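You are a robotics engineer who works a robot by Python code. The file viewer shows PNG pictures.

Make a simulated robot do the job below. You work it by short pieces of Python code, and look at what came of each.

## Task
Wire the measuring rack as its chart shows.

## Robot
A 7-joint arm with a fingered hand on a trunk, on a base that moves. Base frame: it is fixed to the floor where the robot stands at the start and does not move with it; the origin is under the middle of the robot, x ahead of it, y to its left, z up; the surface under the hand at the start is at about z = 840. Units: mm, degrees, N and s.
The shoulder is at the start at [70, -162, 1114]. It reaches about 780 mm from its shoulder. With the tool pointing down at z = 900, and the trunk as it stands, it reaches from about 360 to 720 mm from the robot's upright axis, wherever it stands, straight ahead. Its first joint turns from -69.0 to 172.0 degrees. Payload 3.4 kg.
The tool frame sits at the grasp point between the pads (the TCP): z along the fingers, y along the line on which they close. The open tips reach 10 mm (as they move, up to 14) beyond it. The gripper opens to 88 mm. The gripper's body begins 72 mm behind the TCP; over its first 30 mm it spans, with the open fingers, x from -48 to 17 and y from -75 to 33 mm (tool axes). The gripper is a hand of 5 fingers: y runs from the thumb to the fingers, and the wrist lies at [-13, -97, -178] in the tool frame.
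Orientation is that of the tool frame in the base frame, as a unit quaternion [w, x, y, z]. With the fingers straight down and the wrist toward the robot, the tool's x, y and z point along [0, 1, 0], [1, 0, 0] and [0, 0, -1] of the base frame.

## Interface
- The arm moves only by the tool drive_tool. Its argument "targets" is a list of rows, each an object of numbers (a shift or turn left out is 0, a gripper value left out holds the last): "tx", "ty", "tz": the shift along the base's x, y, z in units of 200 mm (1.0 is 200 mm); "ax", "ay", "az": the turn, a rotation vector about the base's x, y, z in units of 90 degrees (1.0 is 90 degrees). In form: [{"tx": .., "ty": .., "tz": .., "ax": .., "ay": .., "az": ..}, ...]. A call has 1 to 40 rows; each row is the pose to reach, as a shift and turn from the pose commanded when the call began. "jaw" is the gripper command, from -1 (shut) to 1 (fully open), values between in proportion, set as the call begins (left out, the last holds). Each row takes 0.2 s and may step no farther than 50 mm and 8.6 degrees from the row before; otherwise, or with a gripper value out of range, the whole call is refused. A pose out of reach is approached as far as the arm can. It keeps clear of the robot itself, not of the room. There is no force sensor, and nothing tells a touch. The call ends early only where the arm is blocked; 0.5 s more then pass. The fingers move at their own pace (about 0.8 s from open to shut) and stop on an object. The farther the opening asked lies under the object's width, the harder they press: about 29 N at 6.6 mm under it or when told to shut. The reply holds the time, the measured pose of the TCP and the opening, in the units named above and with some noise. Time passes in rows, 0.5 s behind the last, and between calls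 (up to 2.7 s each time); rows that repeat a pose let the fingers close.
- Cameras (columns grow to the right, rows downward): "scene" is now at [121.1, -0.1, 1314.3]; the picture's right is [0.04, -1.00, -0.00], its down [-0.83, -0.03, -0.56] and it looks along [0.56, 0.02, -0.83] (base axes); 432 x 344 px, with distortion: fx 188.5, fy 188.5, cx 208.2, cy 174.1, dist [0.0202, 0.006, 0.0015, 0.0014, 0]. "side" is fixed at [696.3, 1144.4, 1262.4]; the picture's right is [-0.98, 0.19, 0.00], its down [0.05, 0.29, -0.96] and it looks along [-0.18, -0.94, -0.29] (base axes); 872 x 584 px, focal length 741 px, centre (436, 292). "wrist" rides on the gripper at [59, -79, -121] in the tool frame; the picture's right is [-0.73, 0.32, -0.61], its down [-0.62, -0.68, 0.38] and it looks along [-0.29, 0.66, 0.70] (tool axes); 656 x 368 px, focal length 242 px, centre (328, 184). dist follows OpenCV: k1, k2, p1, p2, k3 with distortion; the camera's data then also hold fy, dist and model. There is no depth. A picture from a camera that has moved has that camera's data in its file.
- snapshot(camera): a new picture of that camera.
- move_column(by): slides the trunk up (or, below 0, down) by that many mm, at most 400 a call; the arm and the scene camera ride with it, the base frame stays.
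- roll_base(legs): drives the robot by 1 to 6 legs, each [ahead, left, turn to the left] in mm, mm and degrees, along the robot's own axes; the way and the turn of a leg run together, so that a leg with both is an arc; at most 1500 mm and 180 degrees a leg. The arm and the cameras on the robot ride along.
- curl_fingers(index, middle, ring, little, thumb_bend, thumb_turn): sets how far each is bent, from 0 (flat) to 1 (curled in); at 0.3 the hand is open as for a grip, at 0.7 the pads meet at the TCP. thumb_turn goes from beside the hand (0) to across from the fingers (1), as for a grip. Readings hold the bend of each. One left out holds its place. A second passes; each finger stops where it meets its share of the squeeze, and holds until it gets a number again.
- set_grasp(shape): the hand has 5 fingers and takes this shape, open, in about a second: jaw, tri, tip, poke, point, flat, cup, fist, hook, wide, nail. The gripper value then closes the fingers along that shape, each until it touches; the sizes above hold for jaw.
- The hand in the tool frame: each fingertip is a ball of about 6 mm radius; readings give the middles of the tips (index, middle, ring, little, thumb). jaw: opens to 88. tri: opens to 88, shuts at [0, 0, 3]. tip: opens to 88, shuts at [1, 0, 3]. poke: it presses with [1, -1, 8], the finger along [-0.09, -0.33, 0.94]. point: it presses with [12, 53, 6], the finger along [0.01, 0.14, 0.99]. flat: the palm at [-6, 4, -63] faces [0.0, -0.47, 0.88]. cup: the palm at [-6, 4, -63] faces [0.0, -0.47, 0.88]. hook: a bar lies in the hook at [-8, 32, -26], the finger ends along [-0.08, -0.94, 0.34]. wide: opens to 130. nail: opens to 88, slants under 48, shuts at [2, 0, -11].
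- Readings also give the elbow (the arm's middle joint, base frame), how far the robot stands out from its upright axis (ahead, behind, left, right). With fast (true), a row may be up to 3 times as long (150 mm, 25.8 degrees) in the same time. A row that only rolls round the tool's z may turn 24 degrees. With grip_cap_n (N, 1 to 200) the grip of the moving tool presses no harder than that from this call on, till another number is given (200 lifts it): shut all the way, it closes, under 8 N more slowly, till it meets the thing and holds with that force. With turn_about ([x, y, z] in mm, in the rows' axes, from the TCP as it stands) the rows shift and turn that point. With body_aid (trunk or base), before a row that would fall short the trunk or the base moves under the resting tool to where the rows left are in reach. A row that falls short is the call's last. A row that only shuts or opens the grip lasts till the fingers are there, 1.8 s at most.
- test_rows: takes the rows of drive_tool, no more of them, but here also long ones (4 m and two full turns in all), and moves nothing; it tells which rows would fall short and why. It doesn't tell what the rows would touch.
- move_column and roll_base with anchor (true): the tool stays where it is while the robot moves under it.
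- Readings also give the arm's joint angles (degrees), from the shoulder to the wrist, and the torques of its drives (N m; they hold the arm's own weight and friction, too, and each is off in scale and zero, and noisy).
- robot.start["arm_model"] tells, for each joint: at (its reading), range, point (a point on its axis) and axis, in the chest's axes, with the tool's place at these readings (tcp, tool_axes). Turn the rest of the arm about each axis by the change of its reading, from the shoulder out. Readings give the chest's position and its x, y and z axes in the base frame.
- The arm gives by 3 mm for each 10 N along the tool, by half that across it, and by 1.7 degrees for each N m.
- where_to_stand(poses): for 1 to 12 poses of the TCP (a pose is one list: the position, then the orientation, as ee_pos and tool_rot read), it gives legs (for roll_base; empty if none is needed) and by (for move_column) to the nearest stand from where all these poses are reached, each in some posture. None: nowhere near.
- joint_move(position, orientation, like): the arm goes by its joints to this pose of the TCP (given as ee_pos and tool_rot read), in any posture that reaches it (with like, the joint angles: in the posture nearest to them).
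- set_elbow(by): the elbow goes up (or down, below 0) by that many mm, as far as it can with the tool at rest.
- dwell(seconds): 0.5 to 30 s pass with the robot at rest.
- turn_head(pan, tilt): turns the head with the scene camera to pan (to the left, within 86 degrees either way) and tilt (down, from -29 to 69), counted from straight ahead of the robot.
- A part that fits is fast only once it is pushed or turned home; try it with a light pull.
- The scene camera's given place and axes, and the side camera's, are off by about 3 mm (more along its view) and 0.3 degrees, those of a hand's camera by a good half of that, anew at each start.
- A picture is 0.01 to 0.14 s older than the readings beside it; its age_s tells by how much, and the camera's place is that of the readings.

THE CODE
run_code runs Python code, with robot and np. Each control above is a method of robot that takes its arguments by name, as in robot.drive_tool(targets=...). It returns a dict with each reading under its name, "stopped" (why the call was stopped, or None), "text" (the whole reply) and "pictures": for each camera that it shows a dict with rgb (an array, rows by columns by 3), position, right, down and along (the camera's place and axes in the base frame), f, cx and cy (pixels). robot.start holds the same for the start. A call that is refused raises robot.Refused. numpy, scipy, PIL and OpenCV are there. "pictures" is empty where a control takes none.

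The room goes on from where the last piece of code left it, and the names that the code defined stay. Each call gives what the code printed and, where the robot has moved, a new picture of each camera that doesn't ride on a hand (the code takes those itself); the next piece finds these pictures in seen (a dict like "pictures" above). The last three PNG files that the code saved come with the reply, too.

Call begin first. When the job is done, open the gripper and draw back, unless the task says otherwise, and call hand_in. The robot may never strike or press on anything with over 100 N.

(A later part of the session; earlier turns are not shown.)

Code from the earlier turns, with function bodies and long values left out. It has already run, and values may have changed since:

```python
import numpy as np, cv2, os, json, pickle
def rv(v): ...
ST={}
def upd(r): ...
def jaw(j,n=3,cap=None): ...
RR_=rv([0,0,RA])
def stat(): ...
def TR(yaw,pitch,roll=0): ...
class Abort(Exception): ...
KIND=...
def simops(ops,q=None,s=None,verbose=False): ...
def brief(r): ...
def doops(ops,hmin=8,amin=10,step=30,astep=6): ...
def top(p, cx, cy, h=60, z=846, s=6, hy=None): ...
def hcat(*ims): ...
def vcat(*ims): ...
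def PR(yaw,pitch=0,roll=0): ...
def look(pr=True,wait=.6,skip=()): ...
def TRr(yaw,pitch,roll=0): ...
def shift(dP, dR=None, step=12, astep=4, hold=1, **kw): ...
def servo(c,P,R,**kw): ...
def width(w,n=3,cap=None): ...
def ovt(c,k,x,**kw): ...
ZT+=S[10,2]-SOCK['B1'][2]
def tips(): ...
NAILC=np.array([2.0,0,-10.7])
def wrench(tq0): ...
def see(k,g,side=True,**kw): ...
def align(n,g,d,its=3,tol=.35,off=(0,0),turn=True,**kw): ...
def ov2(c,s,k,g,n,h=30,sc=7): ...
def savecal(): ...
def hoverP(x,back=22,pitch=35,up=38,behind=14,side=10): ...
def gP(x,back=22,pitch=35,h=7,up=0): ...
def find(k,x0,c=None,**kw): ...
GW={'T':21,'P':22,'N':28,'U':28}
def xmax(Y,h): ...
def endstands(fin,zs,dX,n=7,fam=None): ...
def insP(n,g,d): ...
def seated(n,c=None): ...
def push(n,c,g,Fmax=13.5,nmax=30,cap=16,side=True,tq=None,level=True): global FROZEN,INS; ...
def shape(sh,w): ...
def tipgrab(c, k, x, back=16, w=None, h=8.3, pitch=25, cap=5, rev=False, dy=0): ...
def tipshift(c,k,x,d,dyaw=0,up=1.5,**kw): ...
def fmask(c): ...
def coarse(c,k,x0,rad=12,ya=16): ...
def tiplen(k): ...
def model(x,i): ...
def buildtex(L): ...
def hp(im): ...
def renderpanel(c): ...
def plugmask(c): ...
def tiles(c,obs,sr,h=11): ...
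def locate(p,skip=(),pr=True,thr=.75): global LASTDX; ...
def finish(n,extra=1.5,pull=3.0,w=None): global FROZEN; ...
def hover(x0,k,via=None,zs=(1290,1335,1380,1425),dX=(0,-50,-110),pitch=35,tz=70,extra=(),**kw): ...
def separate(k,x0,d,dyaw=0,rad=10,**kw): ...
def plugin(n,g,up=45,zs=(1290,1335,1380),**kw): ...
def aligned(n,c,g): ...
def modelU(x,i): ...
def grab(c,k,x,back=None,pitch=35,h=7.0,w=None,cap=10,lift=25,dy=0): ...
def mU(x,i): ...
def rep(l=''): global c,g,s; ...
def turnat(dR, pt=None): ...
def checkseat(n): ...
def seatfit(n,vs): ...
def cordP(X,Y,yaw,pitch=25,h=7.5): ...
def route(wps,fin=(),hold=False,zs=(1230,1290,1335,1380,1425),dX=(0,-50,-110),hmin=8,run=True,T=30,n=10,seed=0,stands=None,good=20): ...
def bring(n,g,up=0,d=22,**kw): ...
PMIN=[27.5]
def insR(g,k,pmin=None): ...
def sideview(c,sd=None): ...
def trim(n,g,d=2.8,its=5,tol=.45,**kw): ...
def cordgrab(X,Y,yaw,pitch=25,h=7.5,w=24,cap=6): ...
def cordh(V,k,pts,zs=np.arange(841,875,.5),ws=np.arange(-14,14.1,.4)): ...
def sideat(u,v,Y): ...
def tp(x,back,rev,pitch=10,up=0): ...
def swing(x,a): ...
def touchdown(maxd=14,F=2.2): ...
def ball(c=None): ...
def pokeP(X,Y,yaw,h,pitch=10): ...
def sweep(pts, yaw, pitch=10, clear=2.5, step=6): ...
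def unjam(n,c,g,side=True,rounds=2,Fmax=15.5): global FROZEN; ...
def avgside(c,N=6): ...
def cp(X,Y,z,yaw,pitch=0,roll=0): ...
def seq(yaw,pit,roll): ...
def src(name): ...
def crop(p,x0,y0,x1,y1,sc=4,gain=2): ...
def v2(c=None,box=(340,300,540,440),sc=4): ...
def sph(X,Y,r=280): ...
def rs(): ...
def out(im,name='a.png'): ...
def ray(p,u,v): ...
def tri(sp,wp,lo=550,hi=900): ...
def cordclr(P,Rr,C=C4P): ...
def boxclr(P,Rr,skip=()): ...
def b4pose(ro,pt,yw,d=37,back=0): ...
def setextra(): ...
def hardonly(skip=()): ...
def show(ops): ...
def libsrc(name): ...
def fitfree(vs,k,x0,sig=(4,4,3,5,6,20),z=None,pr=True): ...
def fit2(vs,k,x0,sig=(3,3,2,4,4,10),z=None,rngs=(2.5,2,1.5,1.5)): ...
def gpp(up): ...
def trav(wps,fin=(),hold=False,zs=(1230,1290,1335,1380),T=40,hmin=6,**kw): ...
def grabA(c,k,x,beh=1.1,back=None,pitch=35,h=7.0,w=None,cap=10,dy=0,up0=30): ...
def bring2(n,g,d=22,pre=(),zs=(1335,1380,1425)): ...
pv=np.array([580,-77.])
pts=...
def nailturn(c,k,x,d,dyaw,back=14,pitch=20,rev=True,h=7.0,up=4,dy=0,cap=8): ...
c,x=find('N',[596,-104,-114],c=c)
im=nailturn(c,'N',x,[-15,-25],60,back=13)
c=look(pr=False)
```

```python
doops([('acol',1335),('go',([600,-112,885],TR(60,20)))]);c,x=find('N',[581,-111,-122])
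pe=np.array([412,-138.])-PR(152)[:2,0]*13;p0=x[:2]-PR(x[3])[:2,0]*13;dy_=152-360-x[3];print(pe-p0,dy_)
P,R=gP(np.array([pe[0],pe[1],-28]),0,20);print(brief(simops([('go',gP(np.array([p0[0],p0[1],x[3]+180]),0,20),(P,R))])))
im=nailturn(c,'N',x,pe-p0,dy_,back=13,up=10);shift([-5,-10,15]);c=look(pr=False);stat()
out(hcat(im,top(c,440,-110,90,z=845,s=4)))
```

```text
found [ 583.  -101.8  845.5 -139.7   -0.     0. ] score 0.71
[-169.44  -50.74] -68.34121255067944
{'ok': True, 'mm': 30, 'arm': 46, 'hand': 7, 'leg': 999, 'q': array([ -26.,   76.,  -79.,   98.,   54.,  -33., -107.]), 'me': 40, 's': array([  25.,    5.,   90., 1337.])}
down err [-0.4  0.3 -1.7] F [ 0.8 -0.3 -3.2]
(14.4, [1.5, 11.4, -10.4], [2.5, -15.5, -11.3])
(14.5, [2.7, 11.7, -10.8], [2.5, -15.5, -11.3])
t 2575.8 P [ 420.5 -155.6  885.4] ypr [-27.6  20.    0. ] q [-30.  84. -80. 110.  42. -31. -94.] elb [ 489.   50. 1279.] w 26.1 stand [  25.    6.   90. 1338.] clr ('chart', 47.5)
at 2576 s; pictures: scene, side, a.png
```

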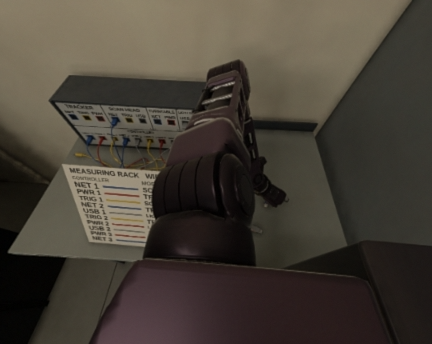

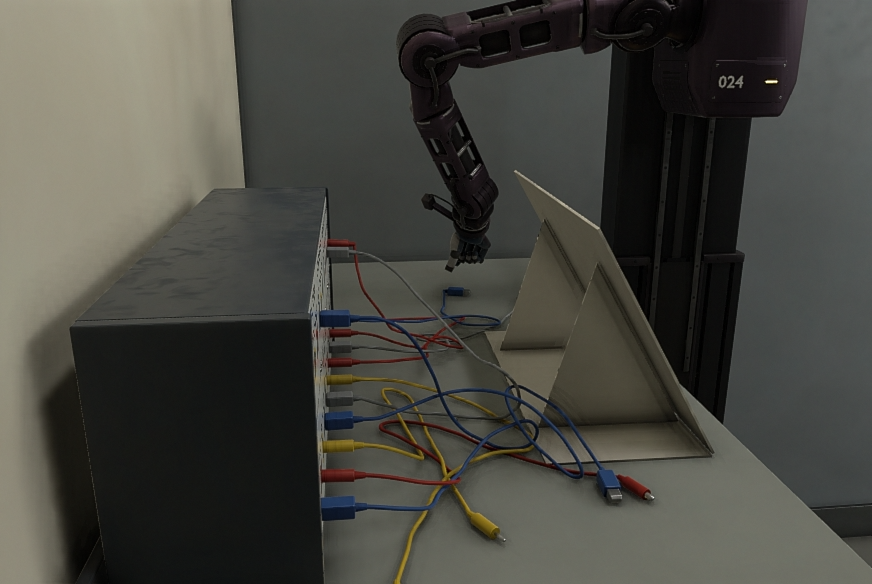

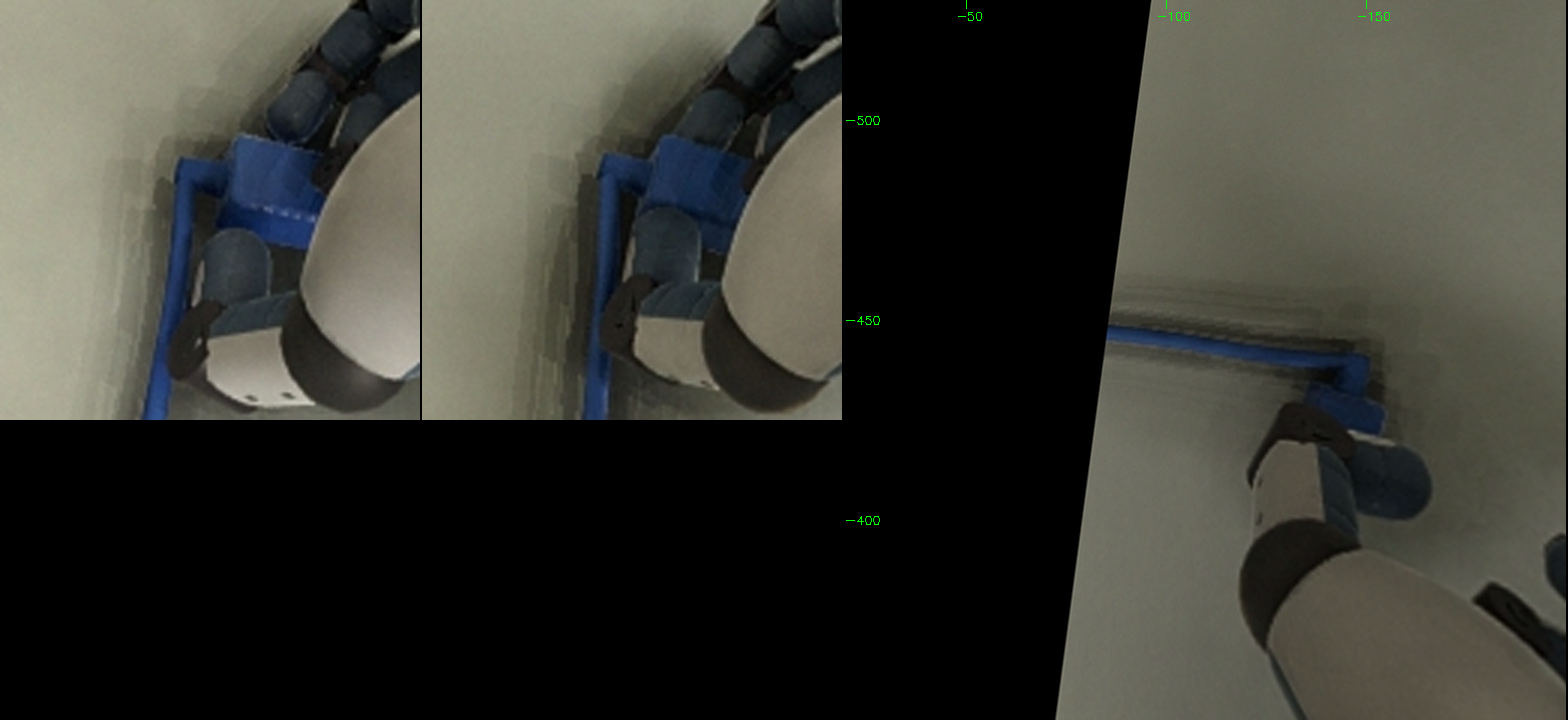

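```python
doops([('go',([470,-130,960],TR(0,10)),([500,-60,1020],TR(30,5)))]);c=look(pr=False);s=avgside(c,4);stat()
out(top(c,500,10,170,z=845,s=3,hy=230));out(crop(s,330,270,540,380,7,1.8),'b.png')
```

```text
t 2579.0 P [ 500.8  -57.3 1020.3] ypr [29.6  5.1  0. ] q [ -36.  115.  -83.  132.    4.  -38. -113.] elb [ 475.  143. 1423.] w 26.1 stand [  25.    7.   90. 1338.] clr ('chart', 75.8)
at 2579 s; pictures: scene, side, a.png, b.png
```

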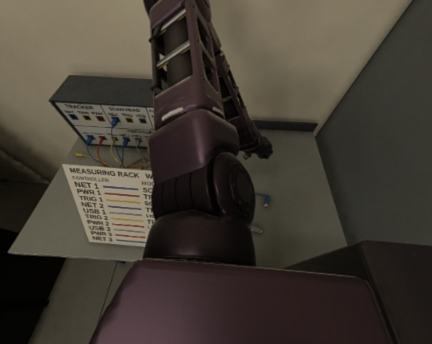

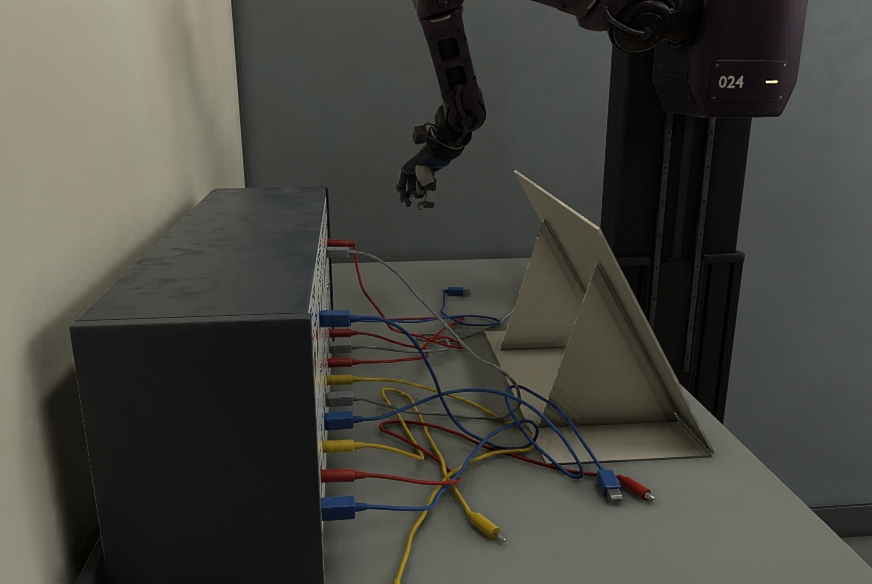

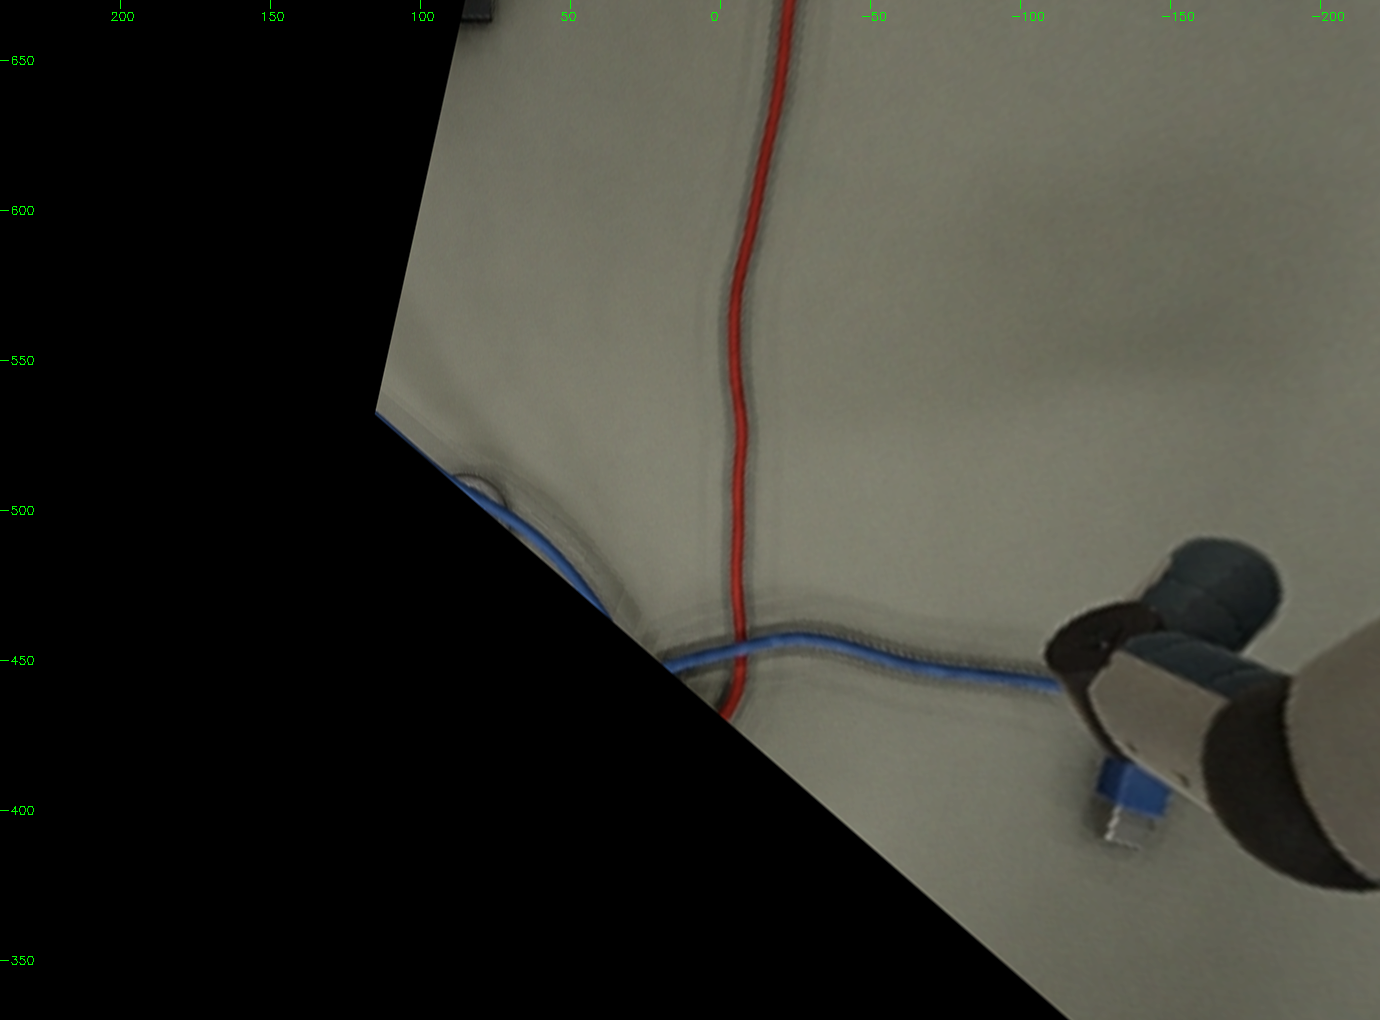

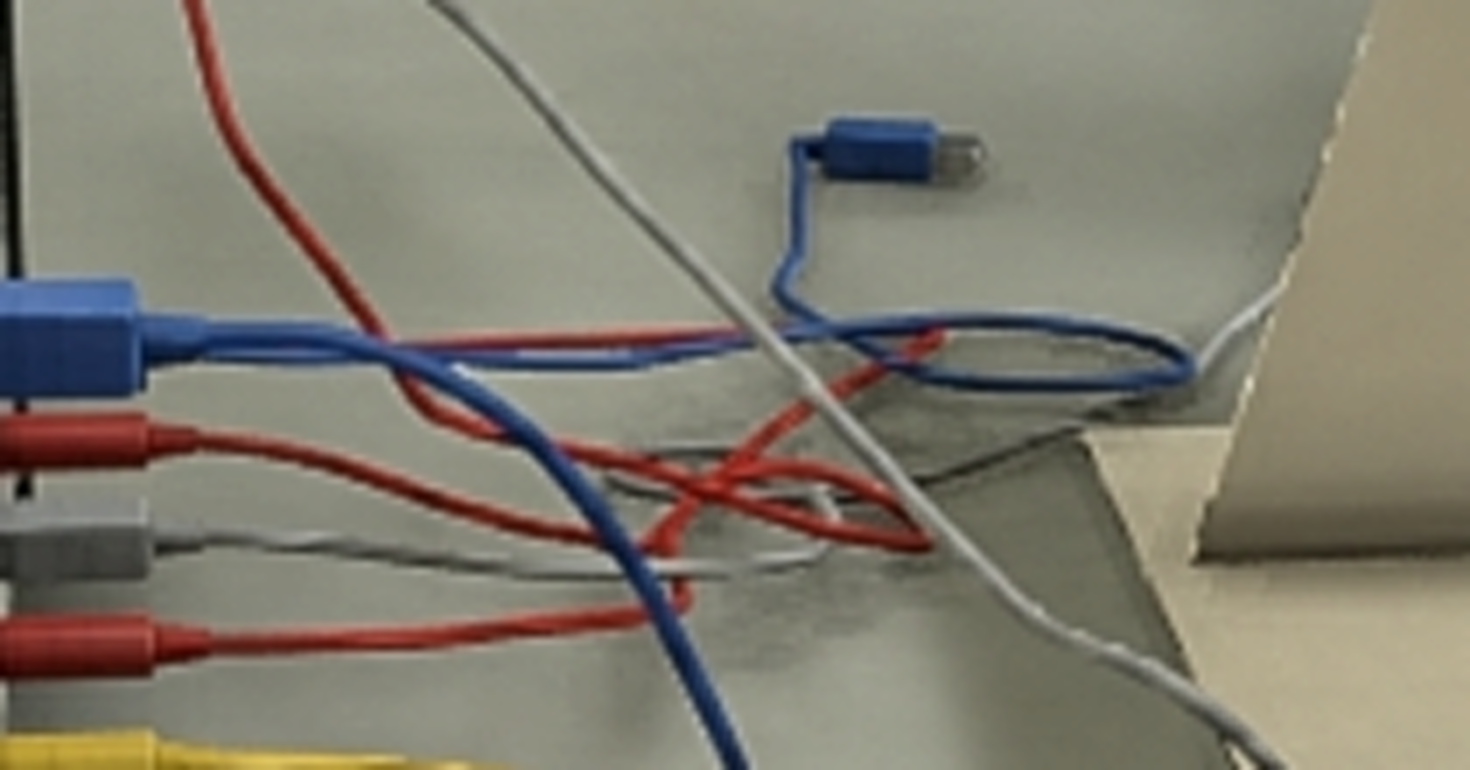

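```python
x0=np.array([401,-141,170.]);P,R=hoverP(x0,21,pitch=24)
trav([(P+[20,0,70],R),(P,R)],[gP(x0,21,24)],zs=(1290,1335,1380,1425))
c,x=find('N',x0);stat();out(ovt(c,'N',x,h=60,s=5,gain=2),'b.png')
c,g,im=grab(c,'N',x,pitch=24);out(im)
```

```text
travel A [  25. -139.   90. 1425.] mm 10 15 arm 77 108 hand 42 ex 67 q [ -26.   50.  -81.   38. -116.  -66. -138.]
found [ 402.7 -136.3  845.5  163.5    0.    -0. ] score 0.91
t 2589.4 P [ 432.4 -135.9  875.1] ypr [170.   23.9  -0.7] q [ -30.   62.  -79.   57. -111.  -65. -145.] elb [ 442. -150. 1274.] w 26.1 stand [  24. -142.   90. 1420.] clr ('table', 146.8)
down err [ 0.2  0.4 -0. ] F [-0.2  0.  -1. ]
hold [20.7  0.7  2.   1.9 11.2  2. ] (12.5, [3.1, 11.2, -9.8], [1.9, -14.0, -11.4])
at 2599 s; pictures: scene, side, b.png, a.png
```

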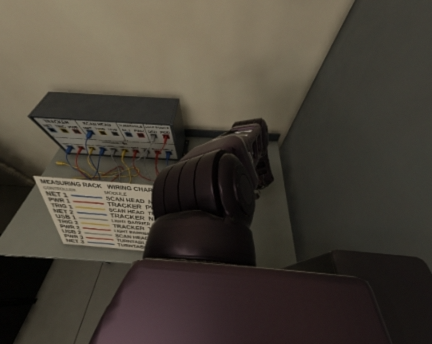

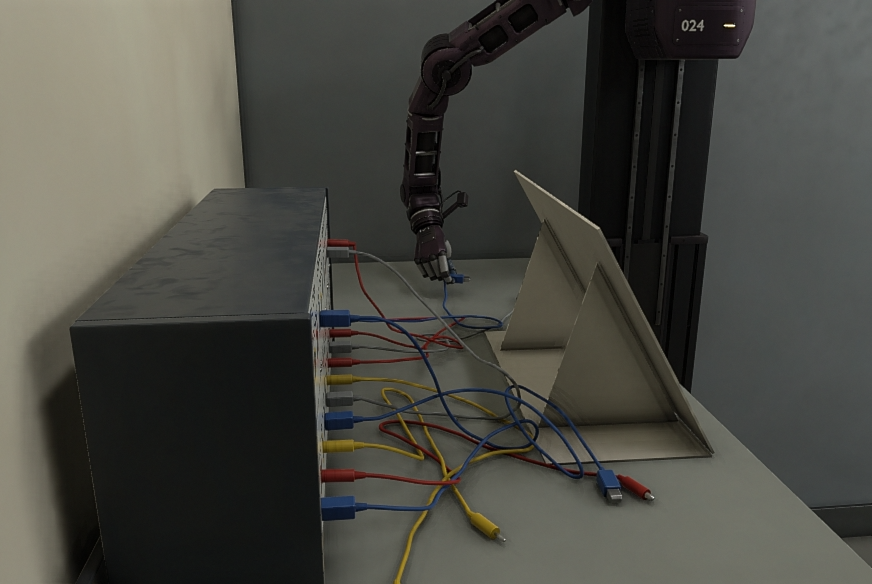

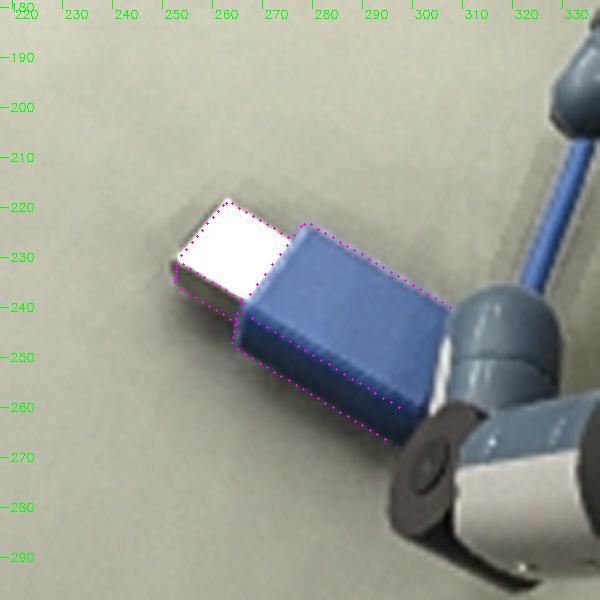

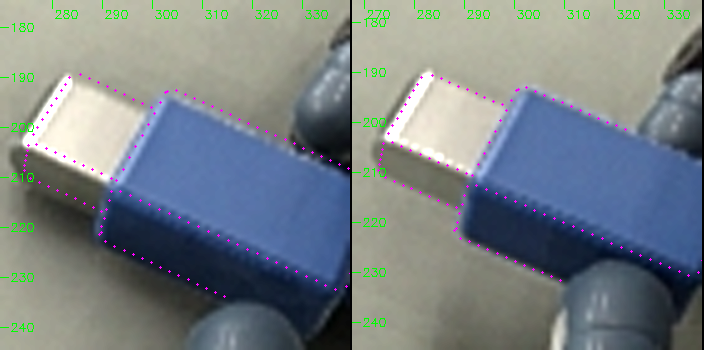

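```python
n='T7';PMIN[0]=11
ops=[('go',([450,-120,930],TR(140,24)),([480,-90,990],TR(80,22)),([500,-60,1030],TR(20,20)))];print(brief(simops(ops)))
doops(ops,step=15,astep=6)
c,s,g=see('N',g,side=False);print(g.round(1),tips());stat()
P,R=insP(n,g,22)
ops=trav([(np.array([490,120,1110.]),TR(0,20)),(np.array([490,300,1100.]),R),(np.array([540,310,1050.]),R)],[(P,R),insP(n,g,-14)],hold=True,zs=(1380,1425))
c,s,g=see('N',g,rngs=(5,4,3,2,1.5));print(g.round(1));stat()
out(crop(avgside(c,3),320,170,620,480,4,1.8))
```

```text
{'ok': True, 'mm': 3, 'arm': 63, 'hand': 54, 'leg': 999, 'q': array([ -30.,   99.,  -46.,  123.,   47.,  -68., -135.]), 'me': 13, 's': array([  24., -142.,   90., 1420.])}
[20.8  0.6  0.9 -0.4 10.2  2.7] (12.5, [1.8, 10.6, -9.6], [2.5, -14.5, -12.1])
t 2605.6 P [ 500.1  -58.8 1030.3] ypr [20.1 20.2  0.1] q [ -28.   99.  -48.  124.   46.  -69. -135.] elb [ 492.  -40. 1436.] w 12.5 stand [  26. -140.   90. 1420.] clr ('chart', 62.6)
travel C [  25.  453.   90. 1380.] mm 11 19 arm 63 78 hand 56 ex 0 q [ -47.   97.  -73.   93.   39.  -20. -114.]
[20.9 -1.3 -0.5  3.1  8.7  2.6]
t 2624.2 P [ 538.1  311.  1050.2] ypr [ 0.2 24.8 -2.4] q [-46. 104. -79. 119.  14. -35. -86.] elb [ 488.  564. 1416.] w 12.3 stand [  25.  452.   90. 1388.] clr ('chart', 82.0)
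at 2624 s; pictures: scene, side, a.png
```

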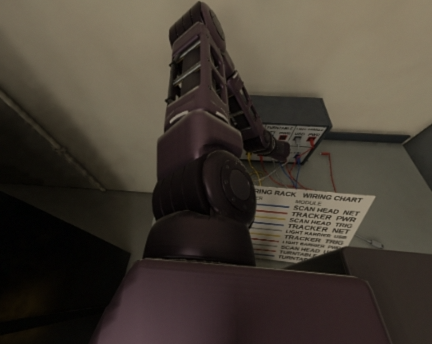

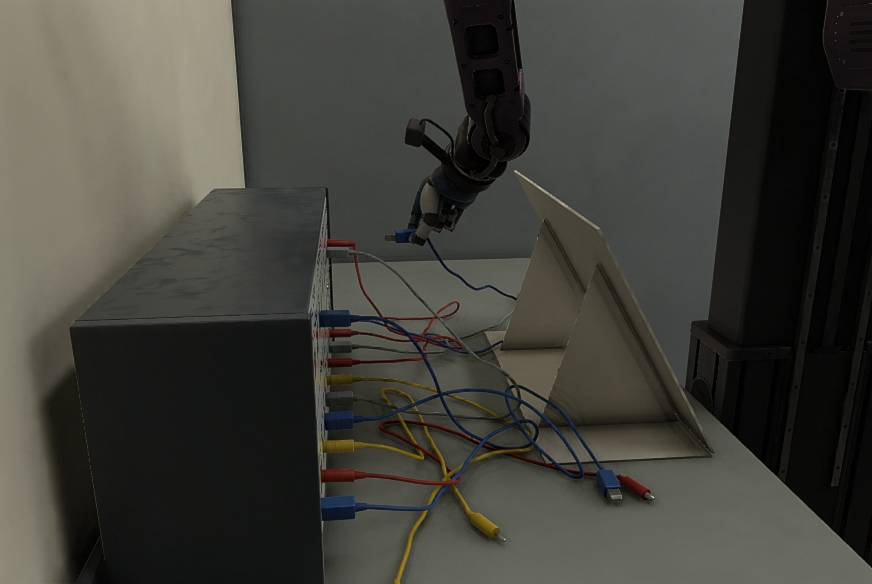

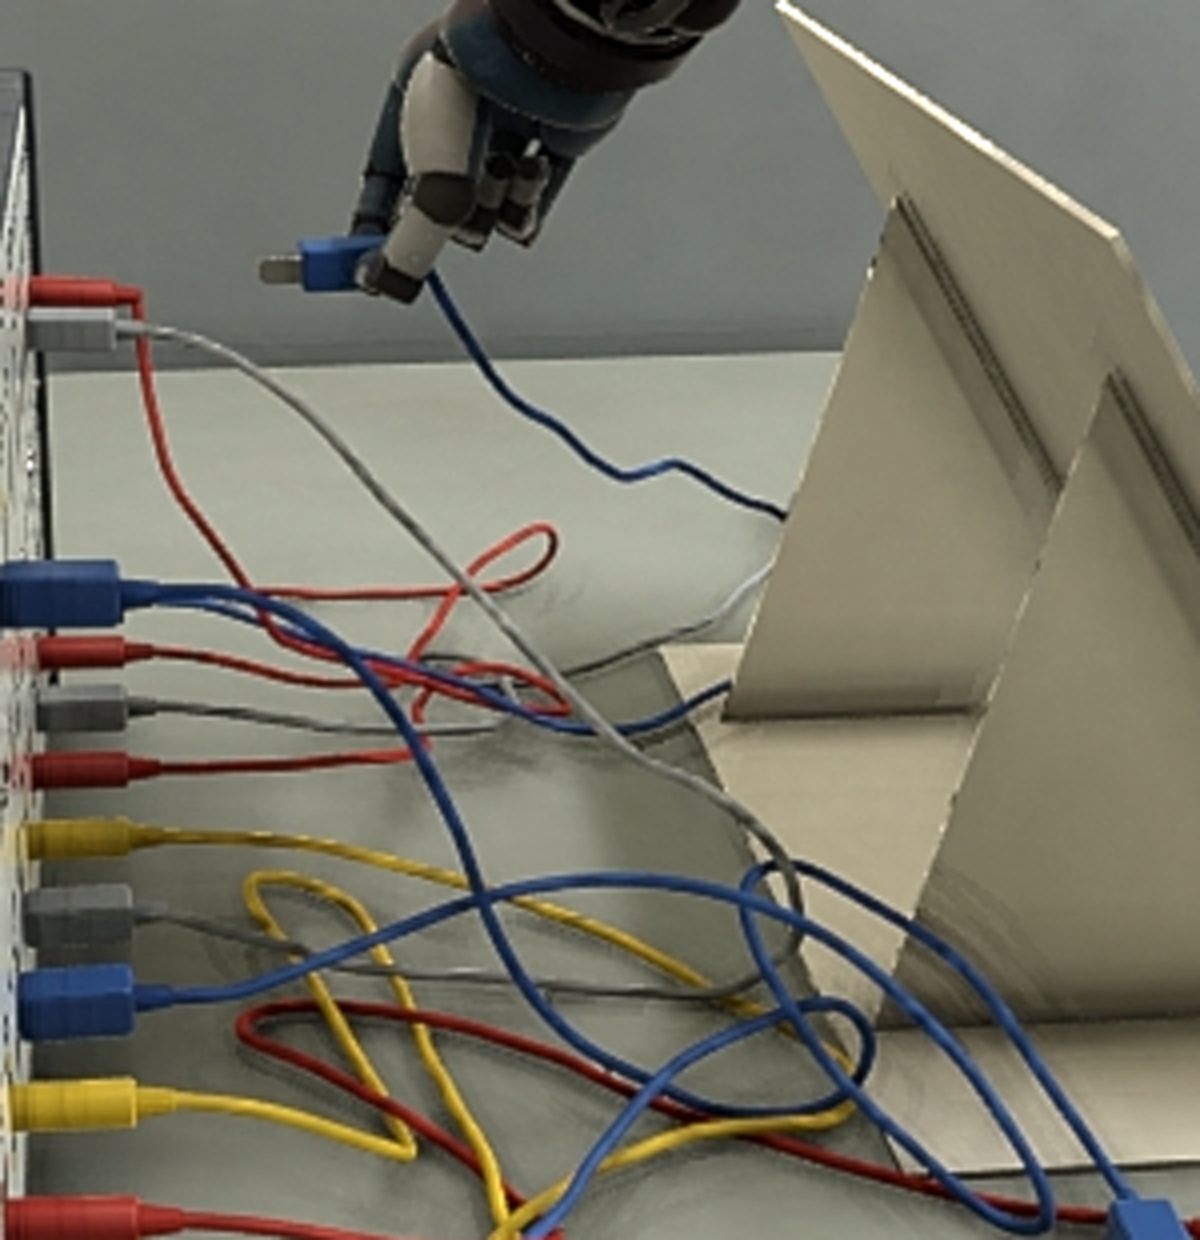

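```python
def insert(n,g,**kw):
    k=KIND[n];doops([('go',insP(n,g,22))],hmin=3,step=12,astep=4)
    c,s,g=see(k,g,rngs=(5,4,3,2,1.5),**kw)
    c,s,g=align(n,g,12,its=2,**kw);c,s,g=align(n,g,3.2,its=4,**kw);c,s,g=trim(n,g,**kw)
    i0=ov2(c,s or sideview(c),k,g,n);res=None;ok=aligned(n,c,g);print('aligned',ok);sd=kw.get('side',True)
    if ok: c,s,g,res=push(n,c,g,side=sd)
    if res=='force': c,s,g,res=unjam(n,c,g,side=sd)
    out(vcat(i0,ov2(c,s or sideview(c),k,g,n)));return c,s,g,res
c,s,g,res=insert(n,g);stat()
```

```text
T7 tip [-11.8  -0.2  -0.3] ang [-0.1  0.5 -0.2] g [21.7 -1.6 -0.5  2.1 10.4  1.5] loc 124 cam gap 40.5
T7 tip [-2.8 -0.3  0.2] ang [-0.7 -1.2 -0.4] g [21.7 -1.6 -0.8  2.6 10.2  2.7] loc 74 cam gap 26.6
  e [[0.1, 0.3, -0.2], [0.1, 0.3, -0.2]] 74
aligned True
-2.9(0,0,0) -1.9(-0,0,0) 0.6(-1,1,2) -0.2(0,0,0) 1.8(-0,0,0) 1.3(1,0,1) 2.6(2,-0,1) 4.1(3,-1,0) 4.4(5,-2,-1) 6.1(2,-2,-1) 6.1(4,-2,-1) 7.0(7,-1,-0) 8.3(7,-1,-1) 8.3(8,-1,-1) 9.2(9,-1,-1) 8.5(11,-1,-1) 12.3(9,-1,-0) 12.6(11,-1,-2) 13.1(13,-1,-1)
push: home F [12.9 -0.6 -0.6] ang [-2.  -0.7  1.8] g [16.9 -1.  -2.2  1.4 10.6  5.4] gap 5.6 fingers -17.5
t 2654.5 P [ 631.4  307.3 1005.1] ypr [-3.3 23.8 -3.5] q [ -54.   95.  -63.   88.   61.  -18. -134.] elb [ 492.  537. 1385.] w 10.8 stand [  22.  452.   90. 1393.] clr ('rack', 68.7)
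at 2655 s; pictures: scene, side, a.png
```

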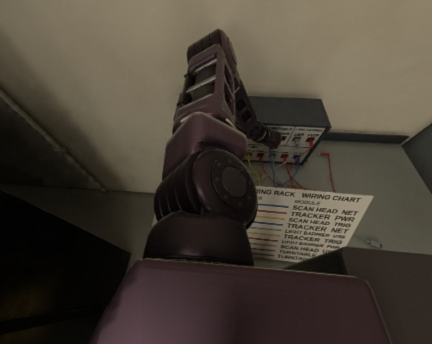

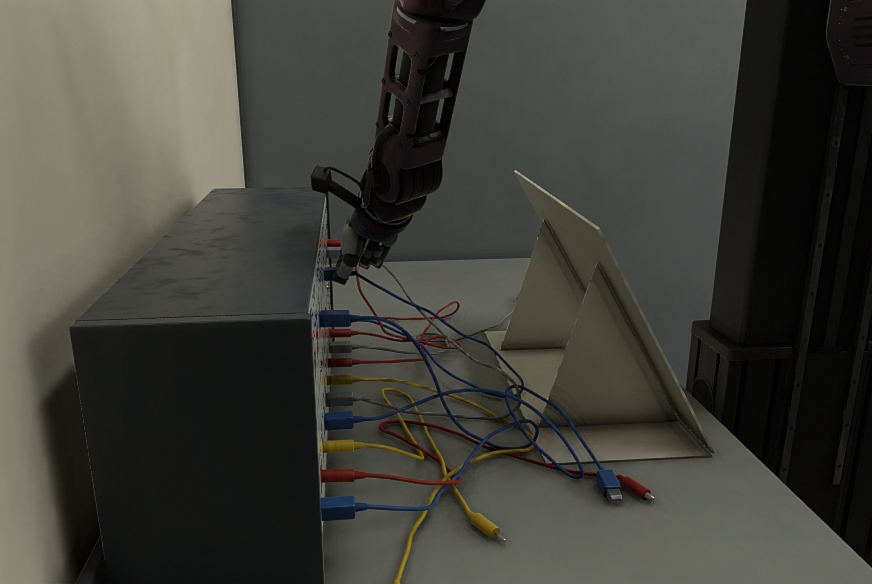

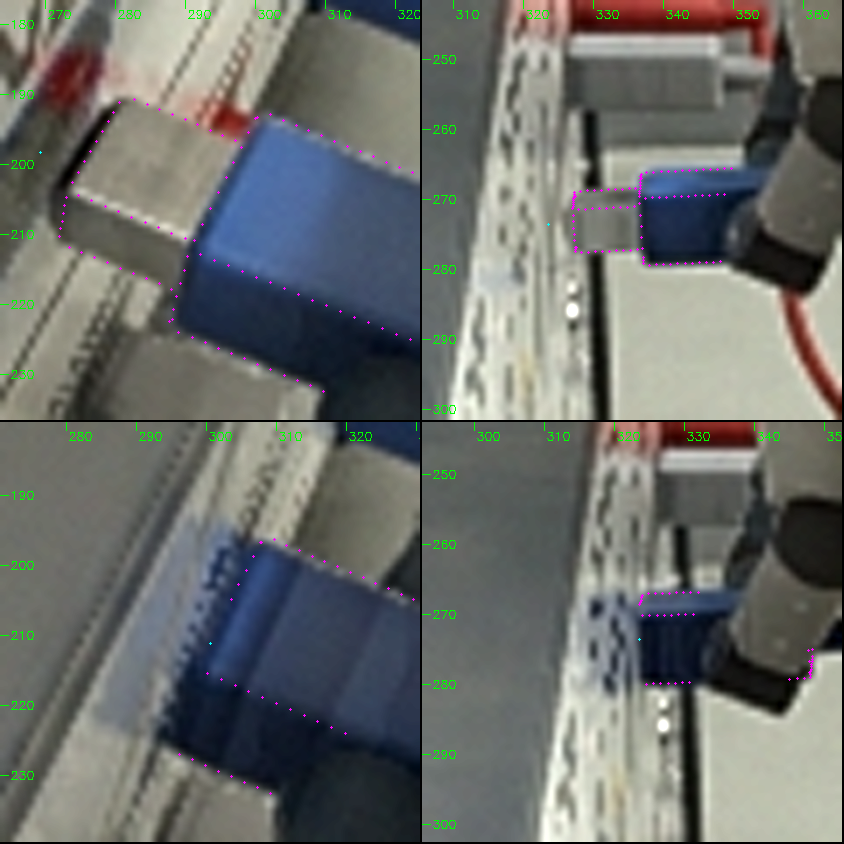

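```python
def wrap(n,extra=1.5):
    im=finish(n,extra=extra);shift([-12,0,8]);im2=checkseat(n);out(hcat(im,im2));stat()
    c=look(pr=False);s=avgside(c,6);print(n,'side',seatfit(n,[s]).round(1),'both',seatfit(n,[c,s]).round(1));savecal();return c,s
c,s=wrap(n,1.0);out(crop(s,310,220,620,480,5,1.8),'b.png')
```

```text
pressed 13.6 pulled -3.3 after 4
T7 seated [-1.   0.7  0.7 -3.   1.6 -1.6]
t 2666.8 P [ 575.6  261.7 1055.3] ypr [27.8 30.1  0.5] q [ -39.   88. -100.  106.  -20.  -61.  -72.] elb [ 491.  497. 1372.] w 25.8 stand [  26.  451.   90. 1397.] clr ('chart', 76.6)
T7 side [-0.7  0.  -0.2 -0.2  2.1  2.9] both [-1.1  0.7  0.7 -3.1  1.7 -1.7]
at 2667 s; pictures: scene, side, a.png, b.png
```

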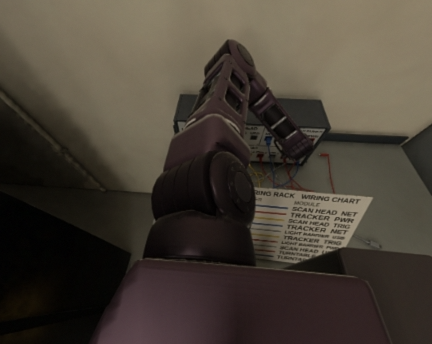

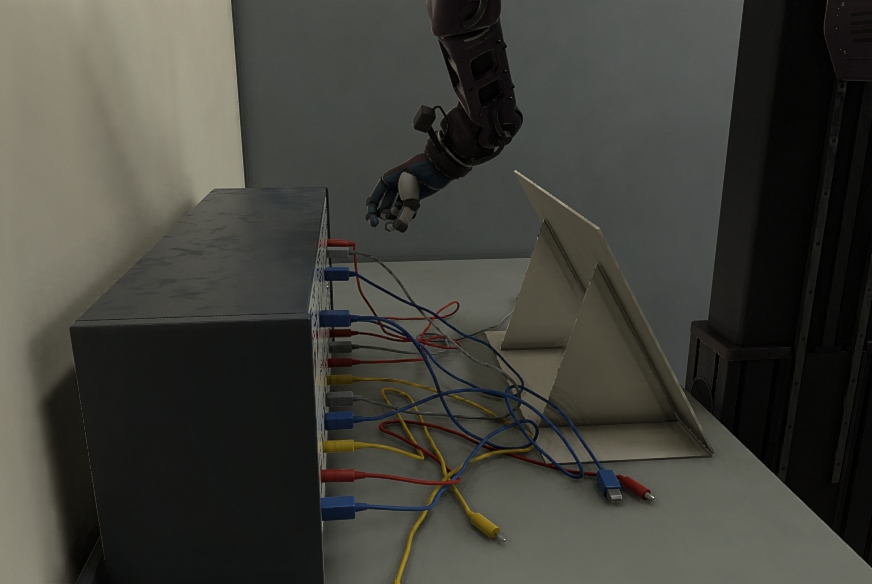

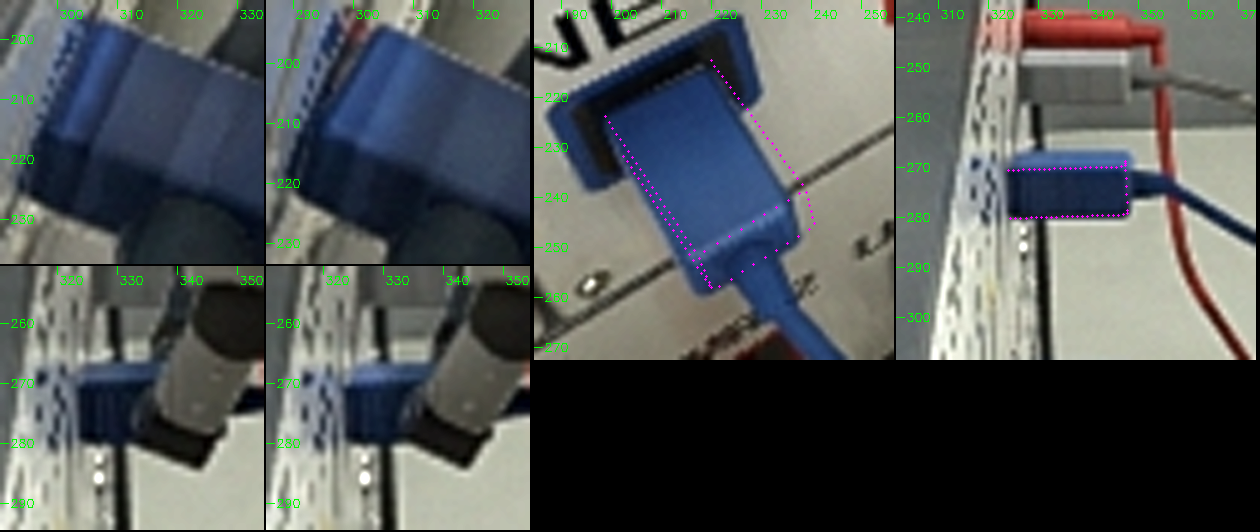

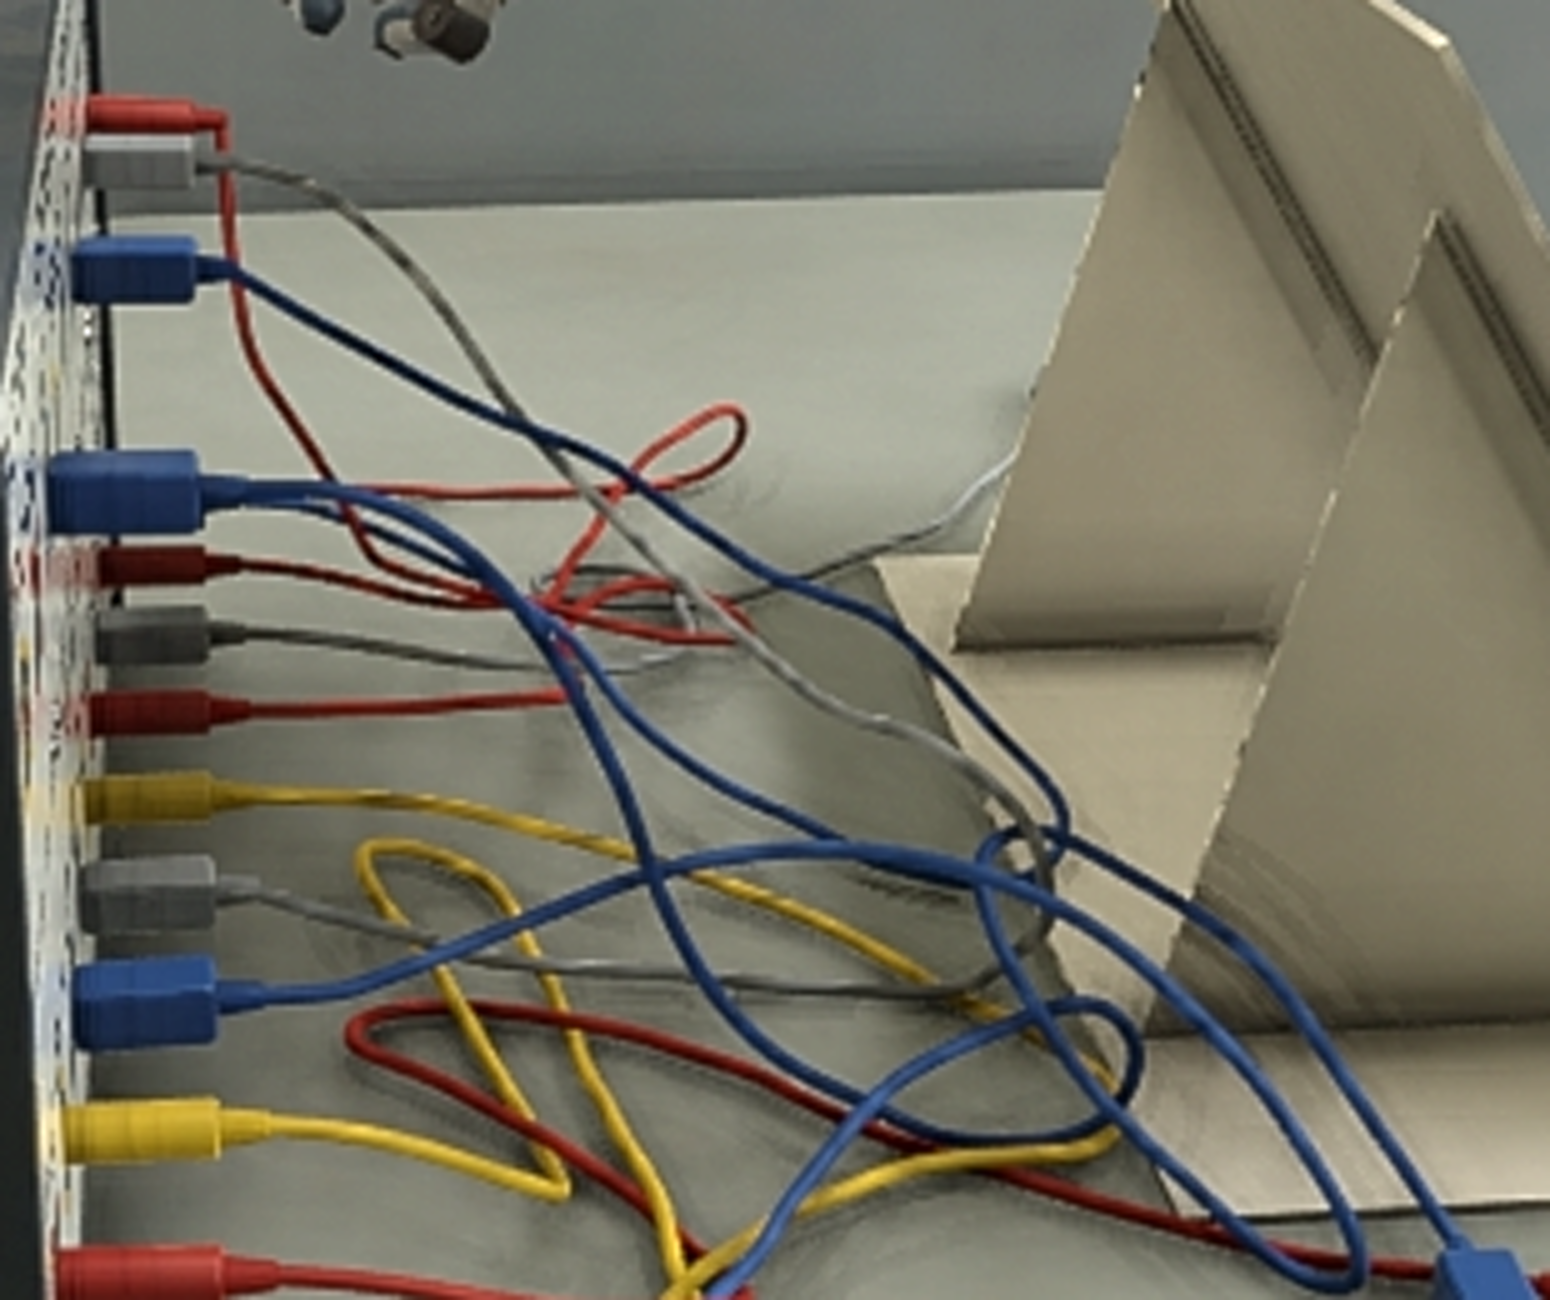

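```python
width(GW['P'],2);doops([('go',([530,260,1100],TR(10,22)))])
x0=np.array([716,5,96.]);P,R=hoverP(x0,20,pitch=28)
trav([(np.array([590,-20,1090.]),TR(50,20)),(P+[-10,-10,80],R),(P,R)],[gP(x0,20,28)],zs=(1230,1290,1335,1380))
c,x=find('P',x0);stat();out(hcat(top(c,710,-10,55,z=845,s=6),ovt(c,'P',x,h=55,s=6,gain=2)))
```

```text
travel A [  25.  -41.   90. 1290.] mm 11 31 arm 90 77 hand 40 ex 197 q [-32.  70. -77.  37. -79. -45. -81.]
found [715.    4.9 844.8  95.9  -0.   -0. ] score 0.93
t 2680.1 P [728.2 -27.9 872.6] ypr [96.  27.9  0.4] q [-35.  75. -85.  43. -71. -51. -80.] elb [ 475.  -30. 1204.] w 21.0 stand [  26.  -45.   91. 1291.] clr ('chart', 88.0)
at 2680 s; pictures: scene, side, a.png
```

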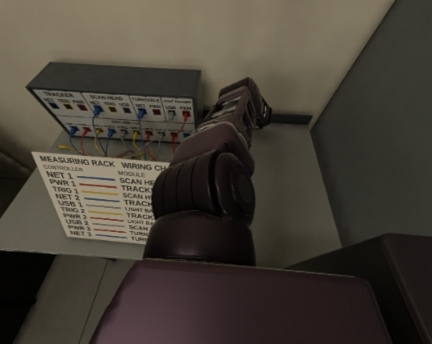

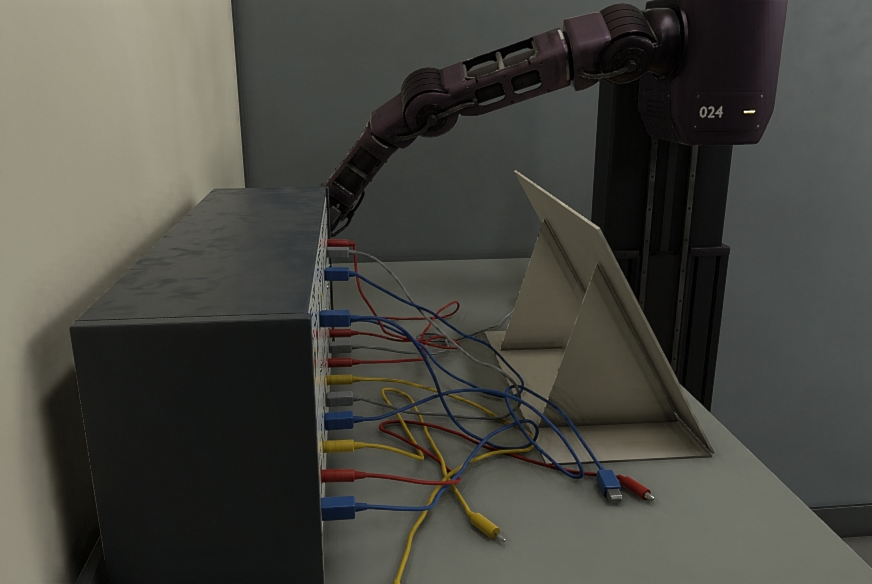

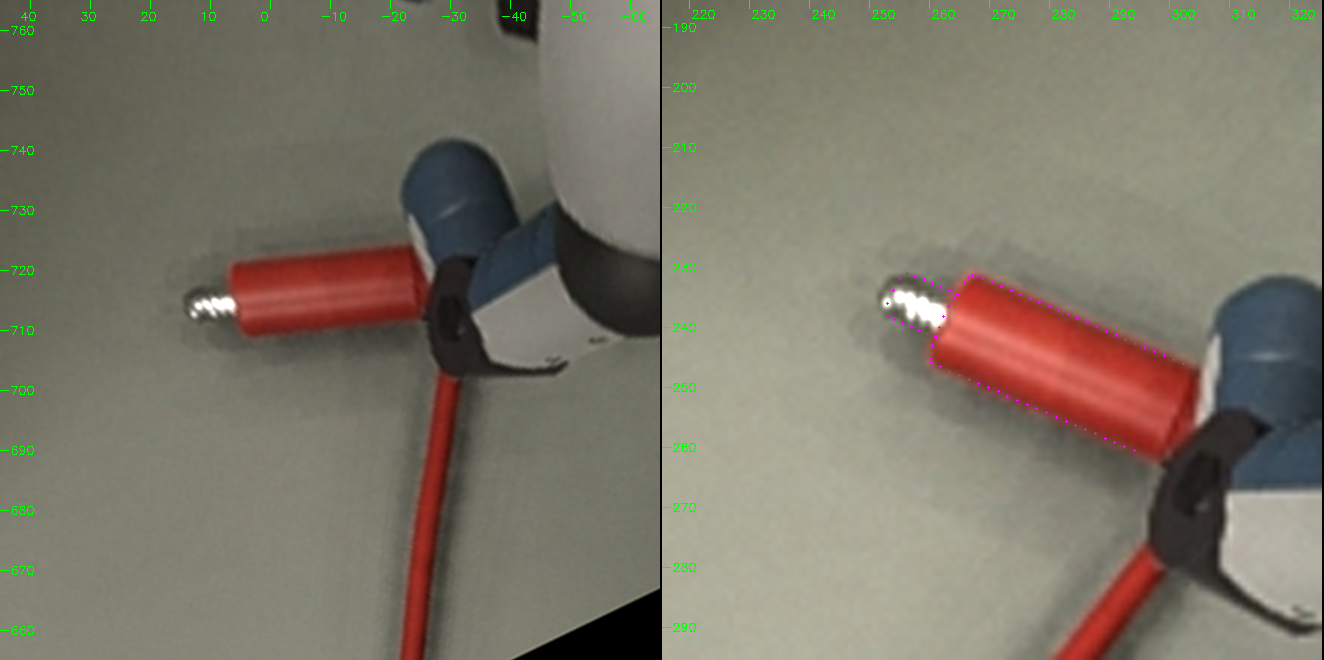

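```python
n='T8'
c,g,im=grab(c,'P',x,back=19.5,pitch=28);out(im,'b.png')
ops=[('go',([680,-30,910],TR(85,28)),([580,-40,980],TR(50,25)),([520,-20,1050],TR(15,22)))];print(brief(simops(ops)))
doops(ops,step=15,astep=6)
c,s,g=see('P',g,side=False);print(g.round(1),tips());stat()
P,R=insP(n,g,22)
ops=trav([(np.array([500,120,1110.]),TR(0,22)),(np.array([500,250,1100.]),R),(np.array([550,255,1055.]),R)],[(P,R),insP(n,g,-12)],hold=True,zs=(1380,1425))
c,s,g=see('P',g,rngs=(5,4,3,2,1.5));print(g.round(1));stat()
out(crop(avgside(c,3),320,170,620,480,4,1.8))
```

```text
down err [ 1.2 -0.   0.6] F [-0.8 -0.6  0.6]
hold [17.8 -3.5  1.4  3.2  1.3 -0.2] (4.9, [5.1, 6.9, -10.3], [2.1, -12.2, -10.5])
{'ok': True, 'mm': 3, 'arm': 60, 'hand': 53, 'leg': 999, 'q': array([ -40.,  137.,  -71.,  141.,   25.,  -31., -101.]), 'me': 3, 's': array([  26.,  -45.,   91., 1291.])}
[18.6 -3.8  0.9  7.5  9.6 -0.2] (4.9, [4.5, 5.9, -10.6], [0.3, -11.7, -11.6])
t 2695.7 P [ 519.7  -19.6 1049.7] ypr [15.  22.   0.1] q [ -40.  138.  -71.  141.   24.  -32. -100.] elb [ 413.  172. 1446.] w 4.9 stand [  27.  -45.   91. 1291.] clr ('chart', 70.5)
travel C [ -35.  570.   91. 1380.] mm 5 24 arm 71 74 hand 64 ex 0 q [ -42.   64. -117.   36. -106.  -22.   57.]
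[18.6 -5.3  0.2  9.  11.7 -0.2]
t 2716.8 P [ 548.6  254.4 1053.1] ypr [-2.9 25.7 -0.1] q [ -44.   82. -109.   81.  -48.  -27.  -17.] elb [ 424.  586. 1334.] w 4.2 stand [ -35.  566.   90. 1376.] clr ('chart', 94.5)
at 2717 s; pictures: scene, side, b.png, a.png
```

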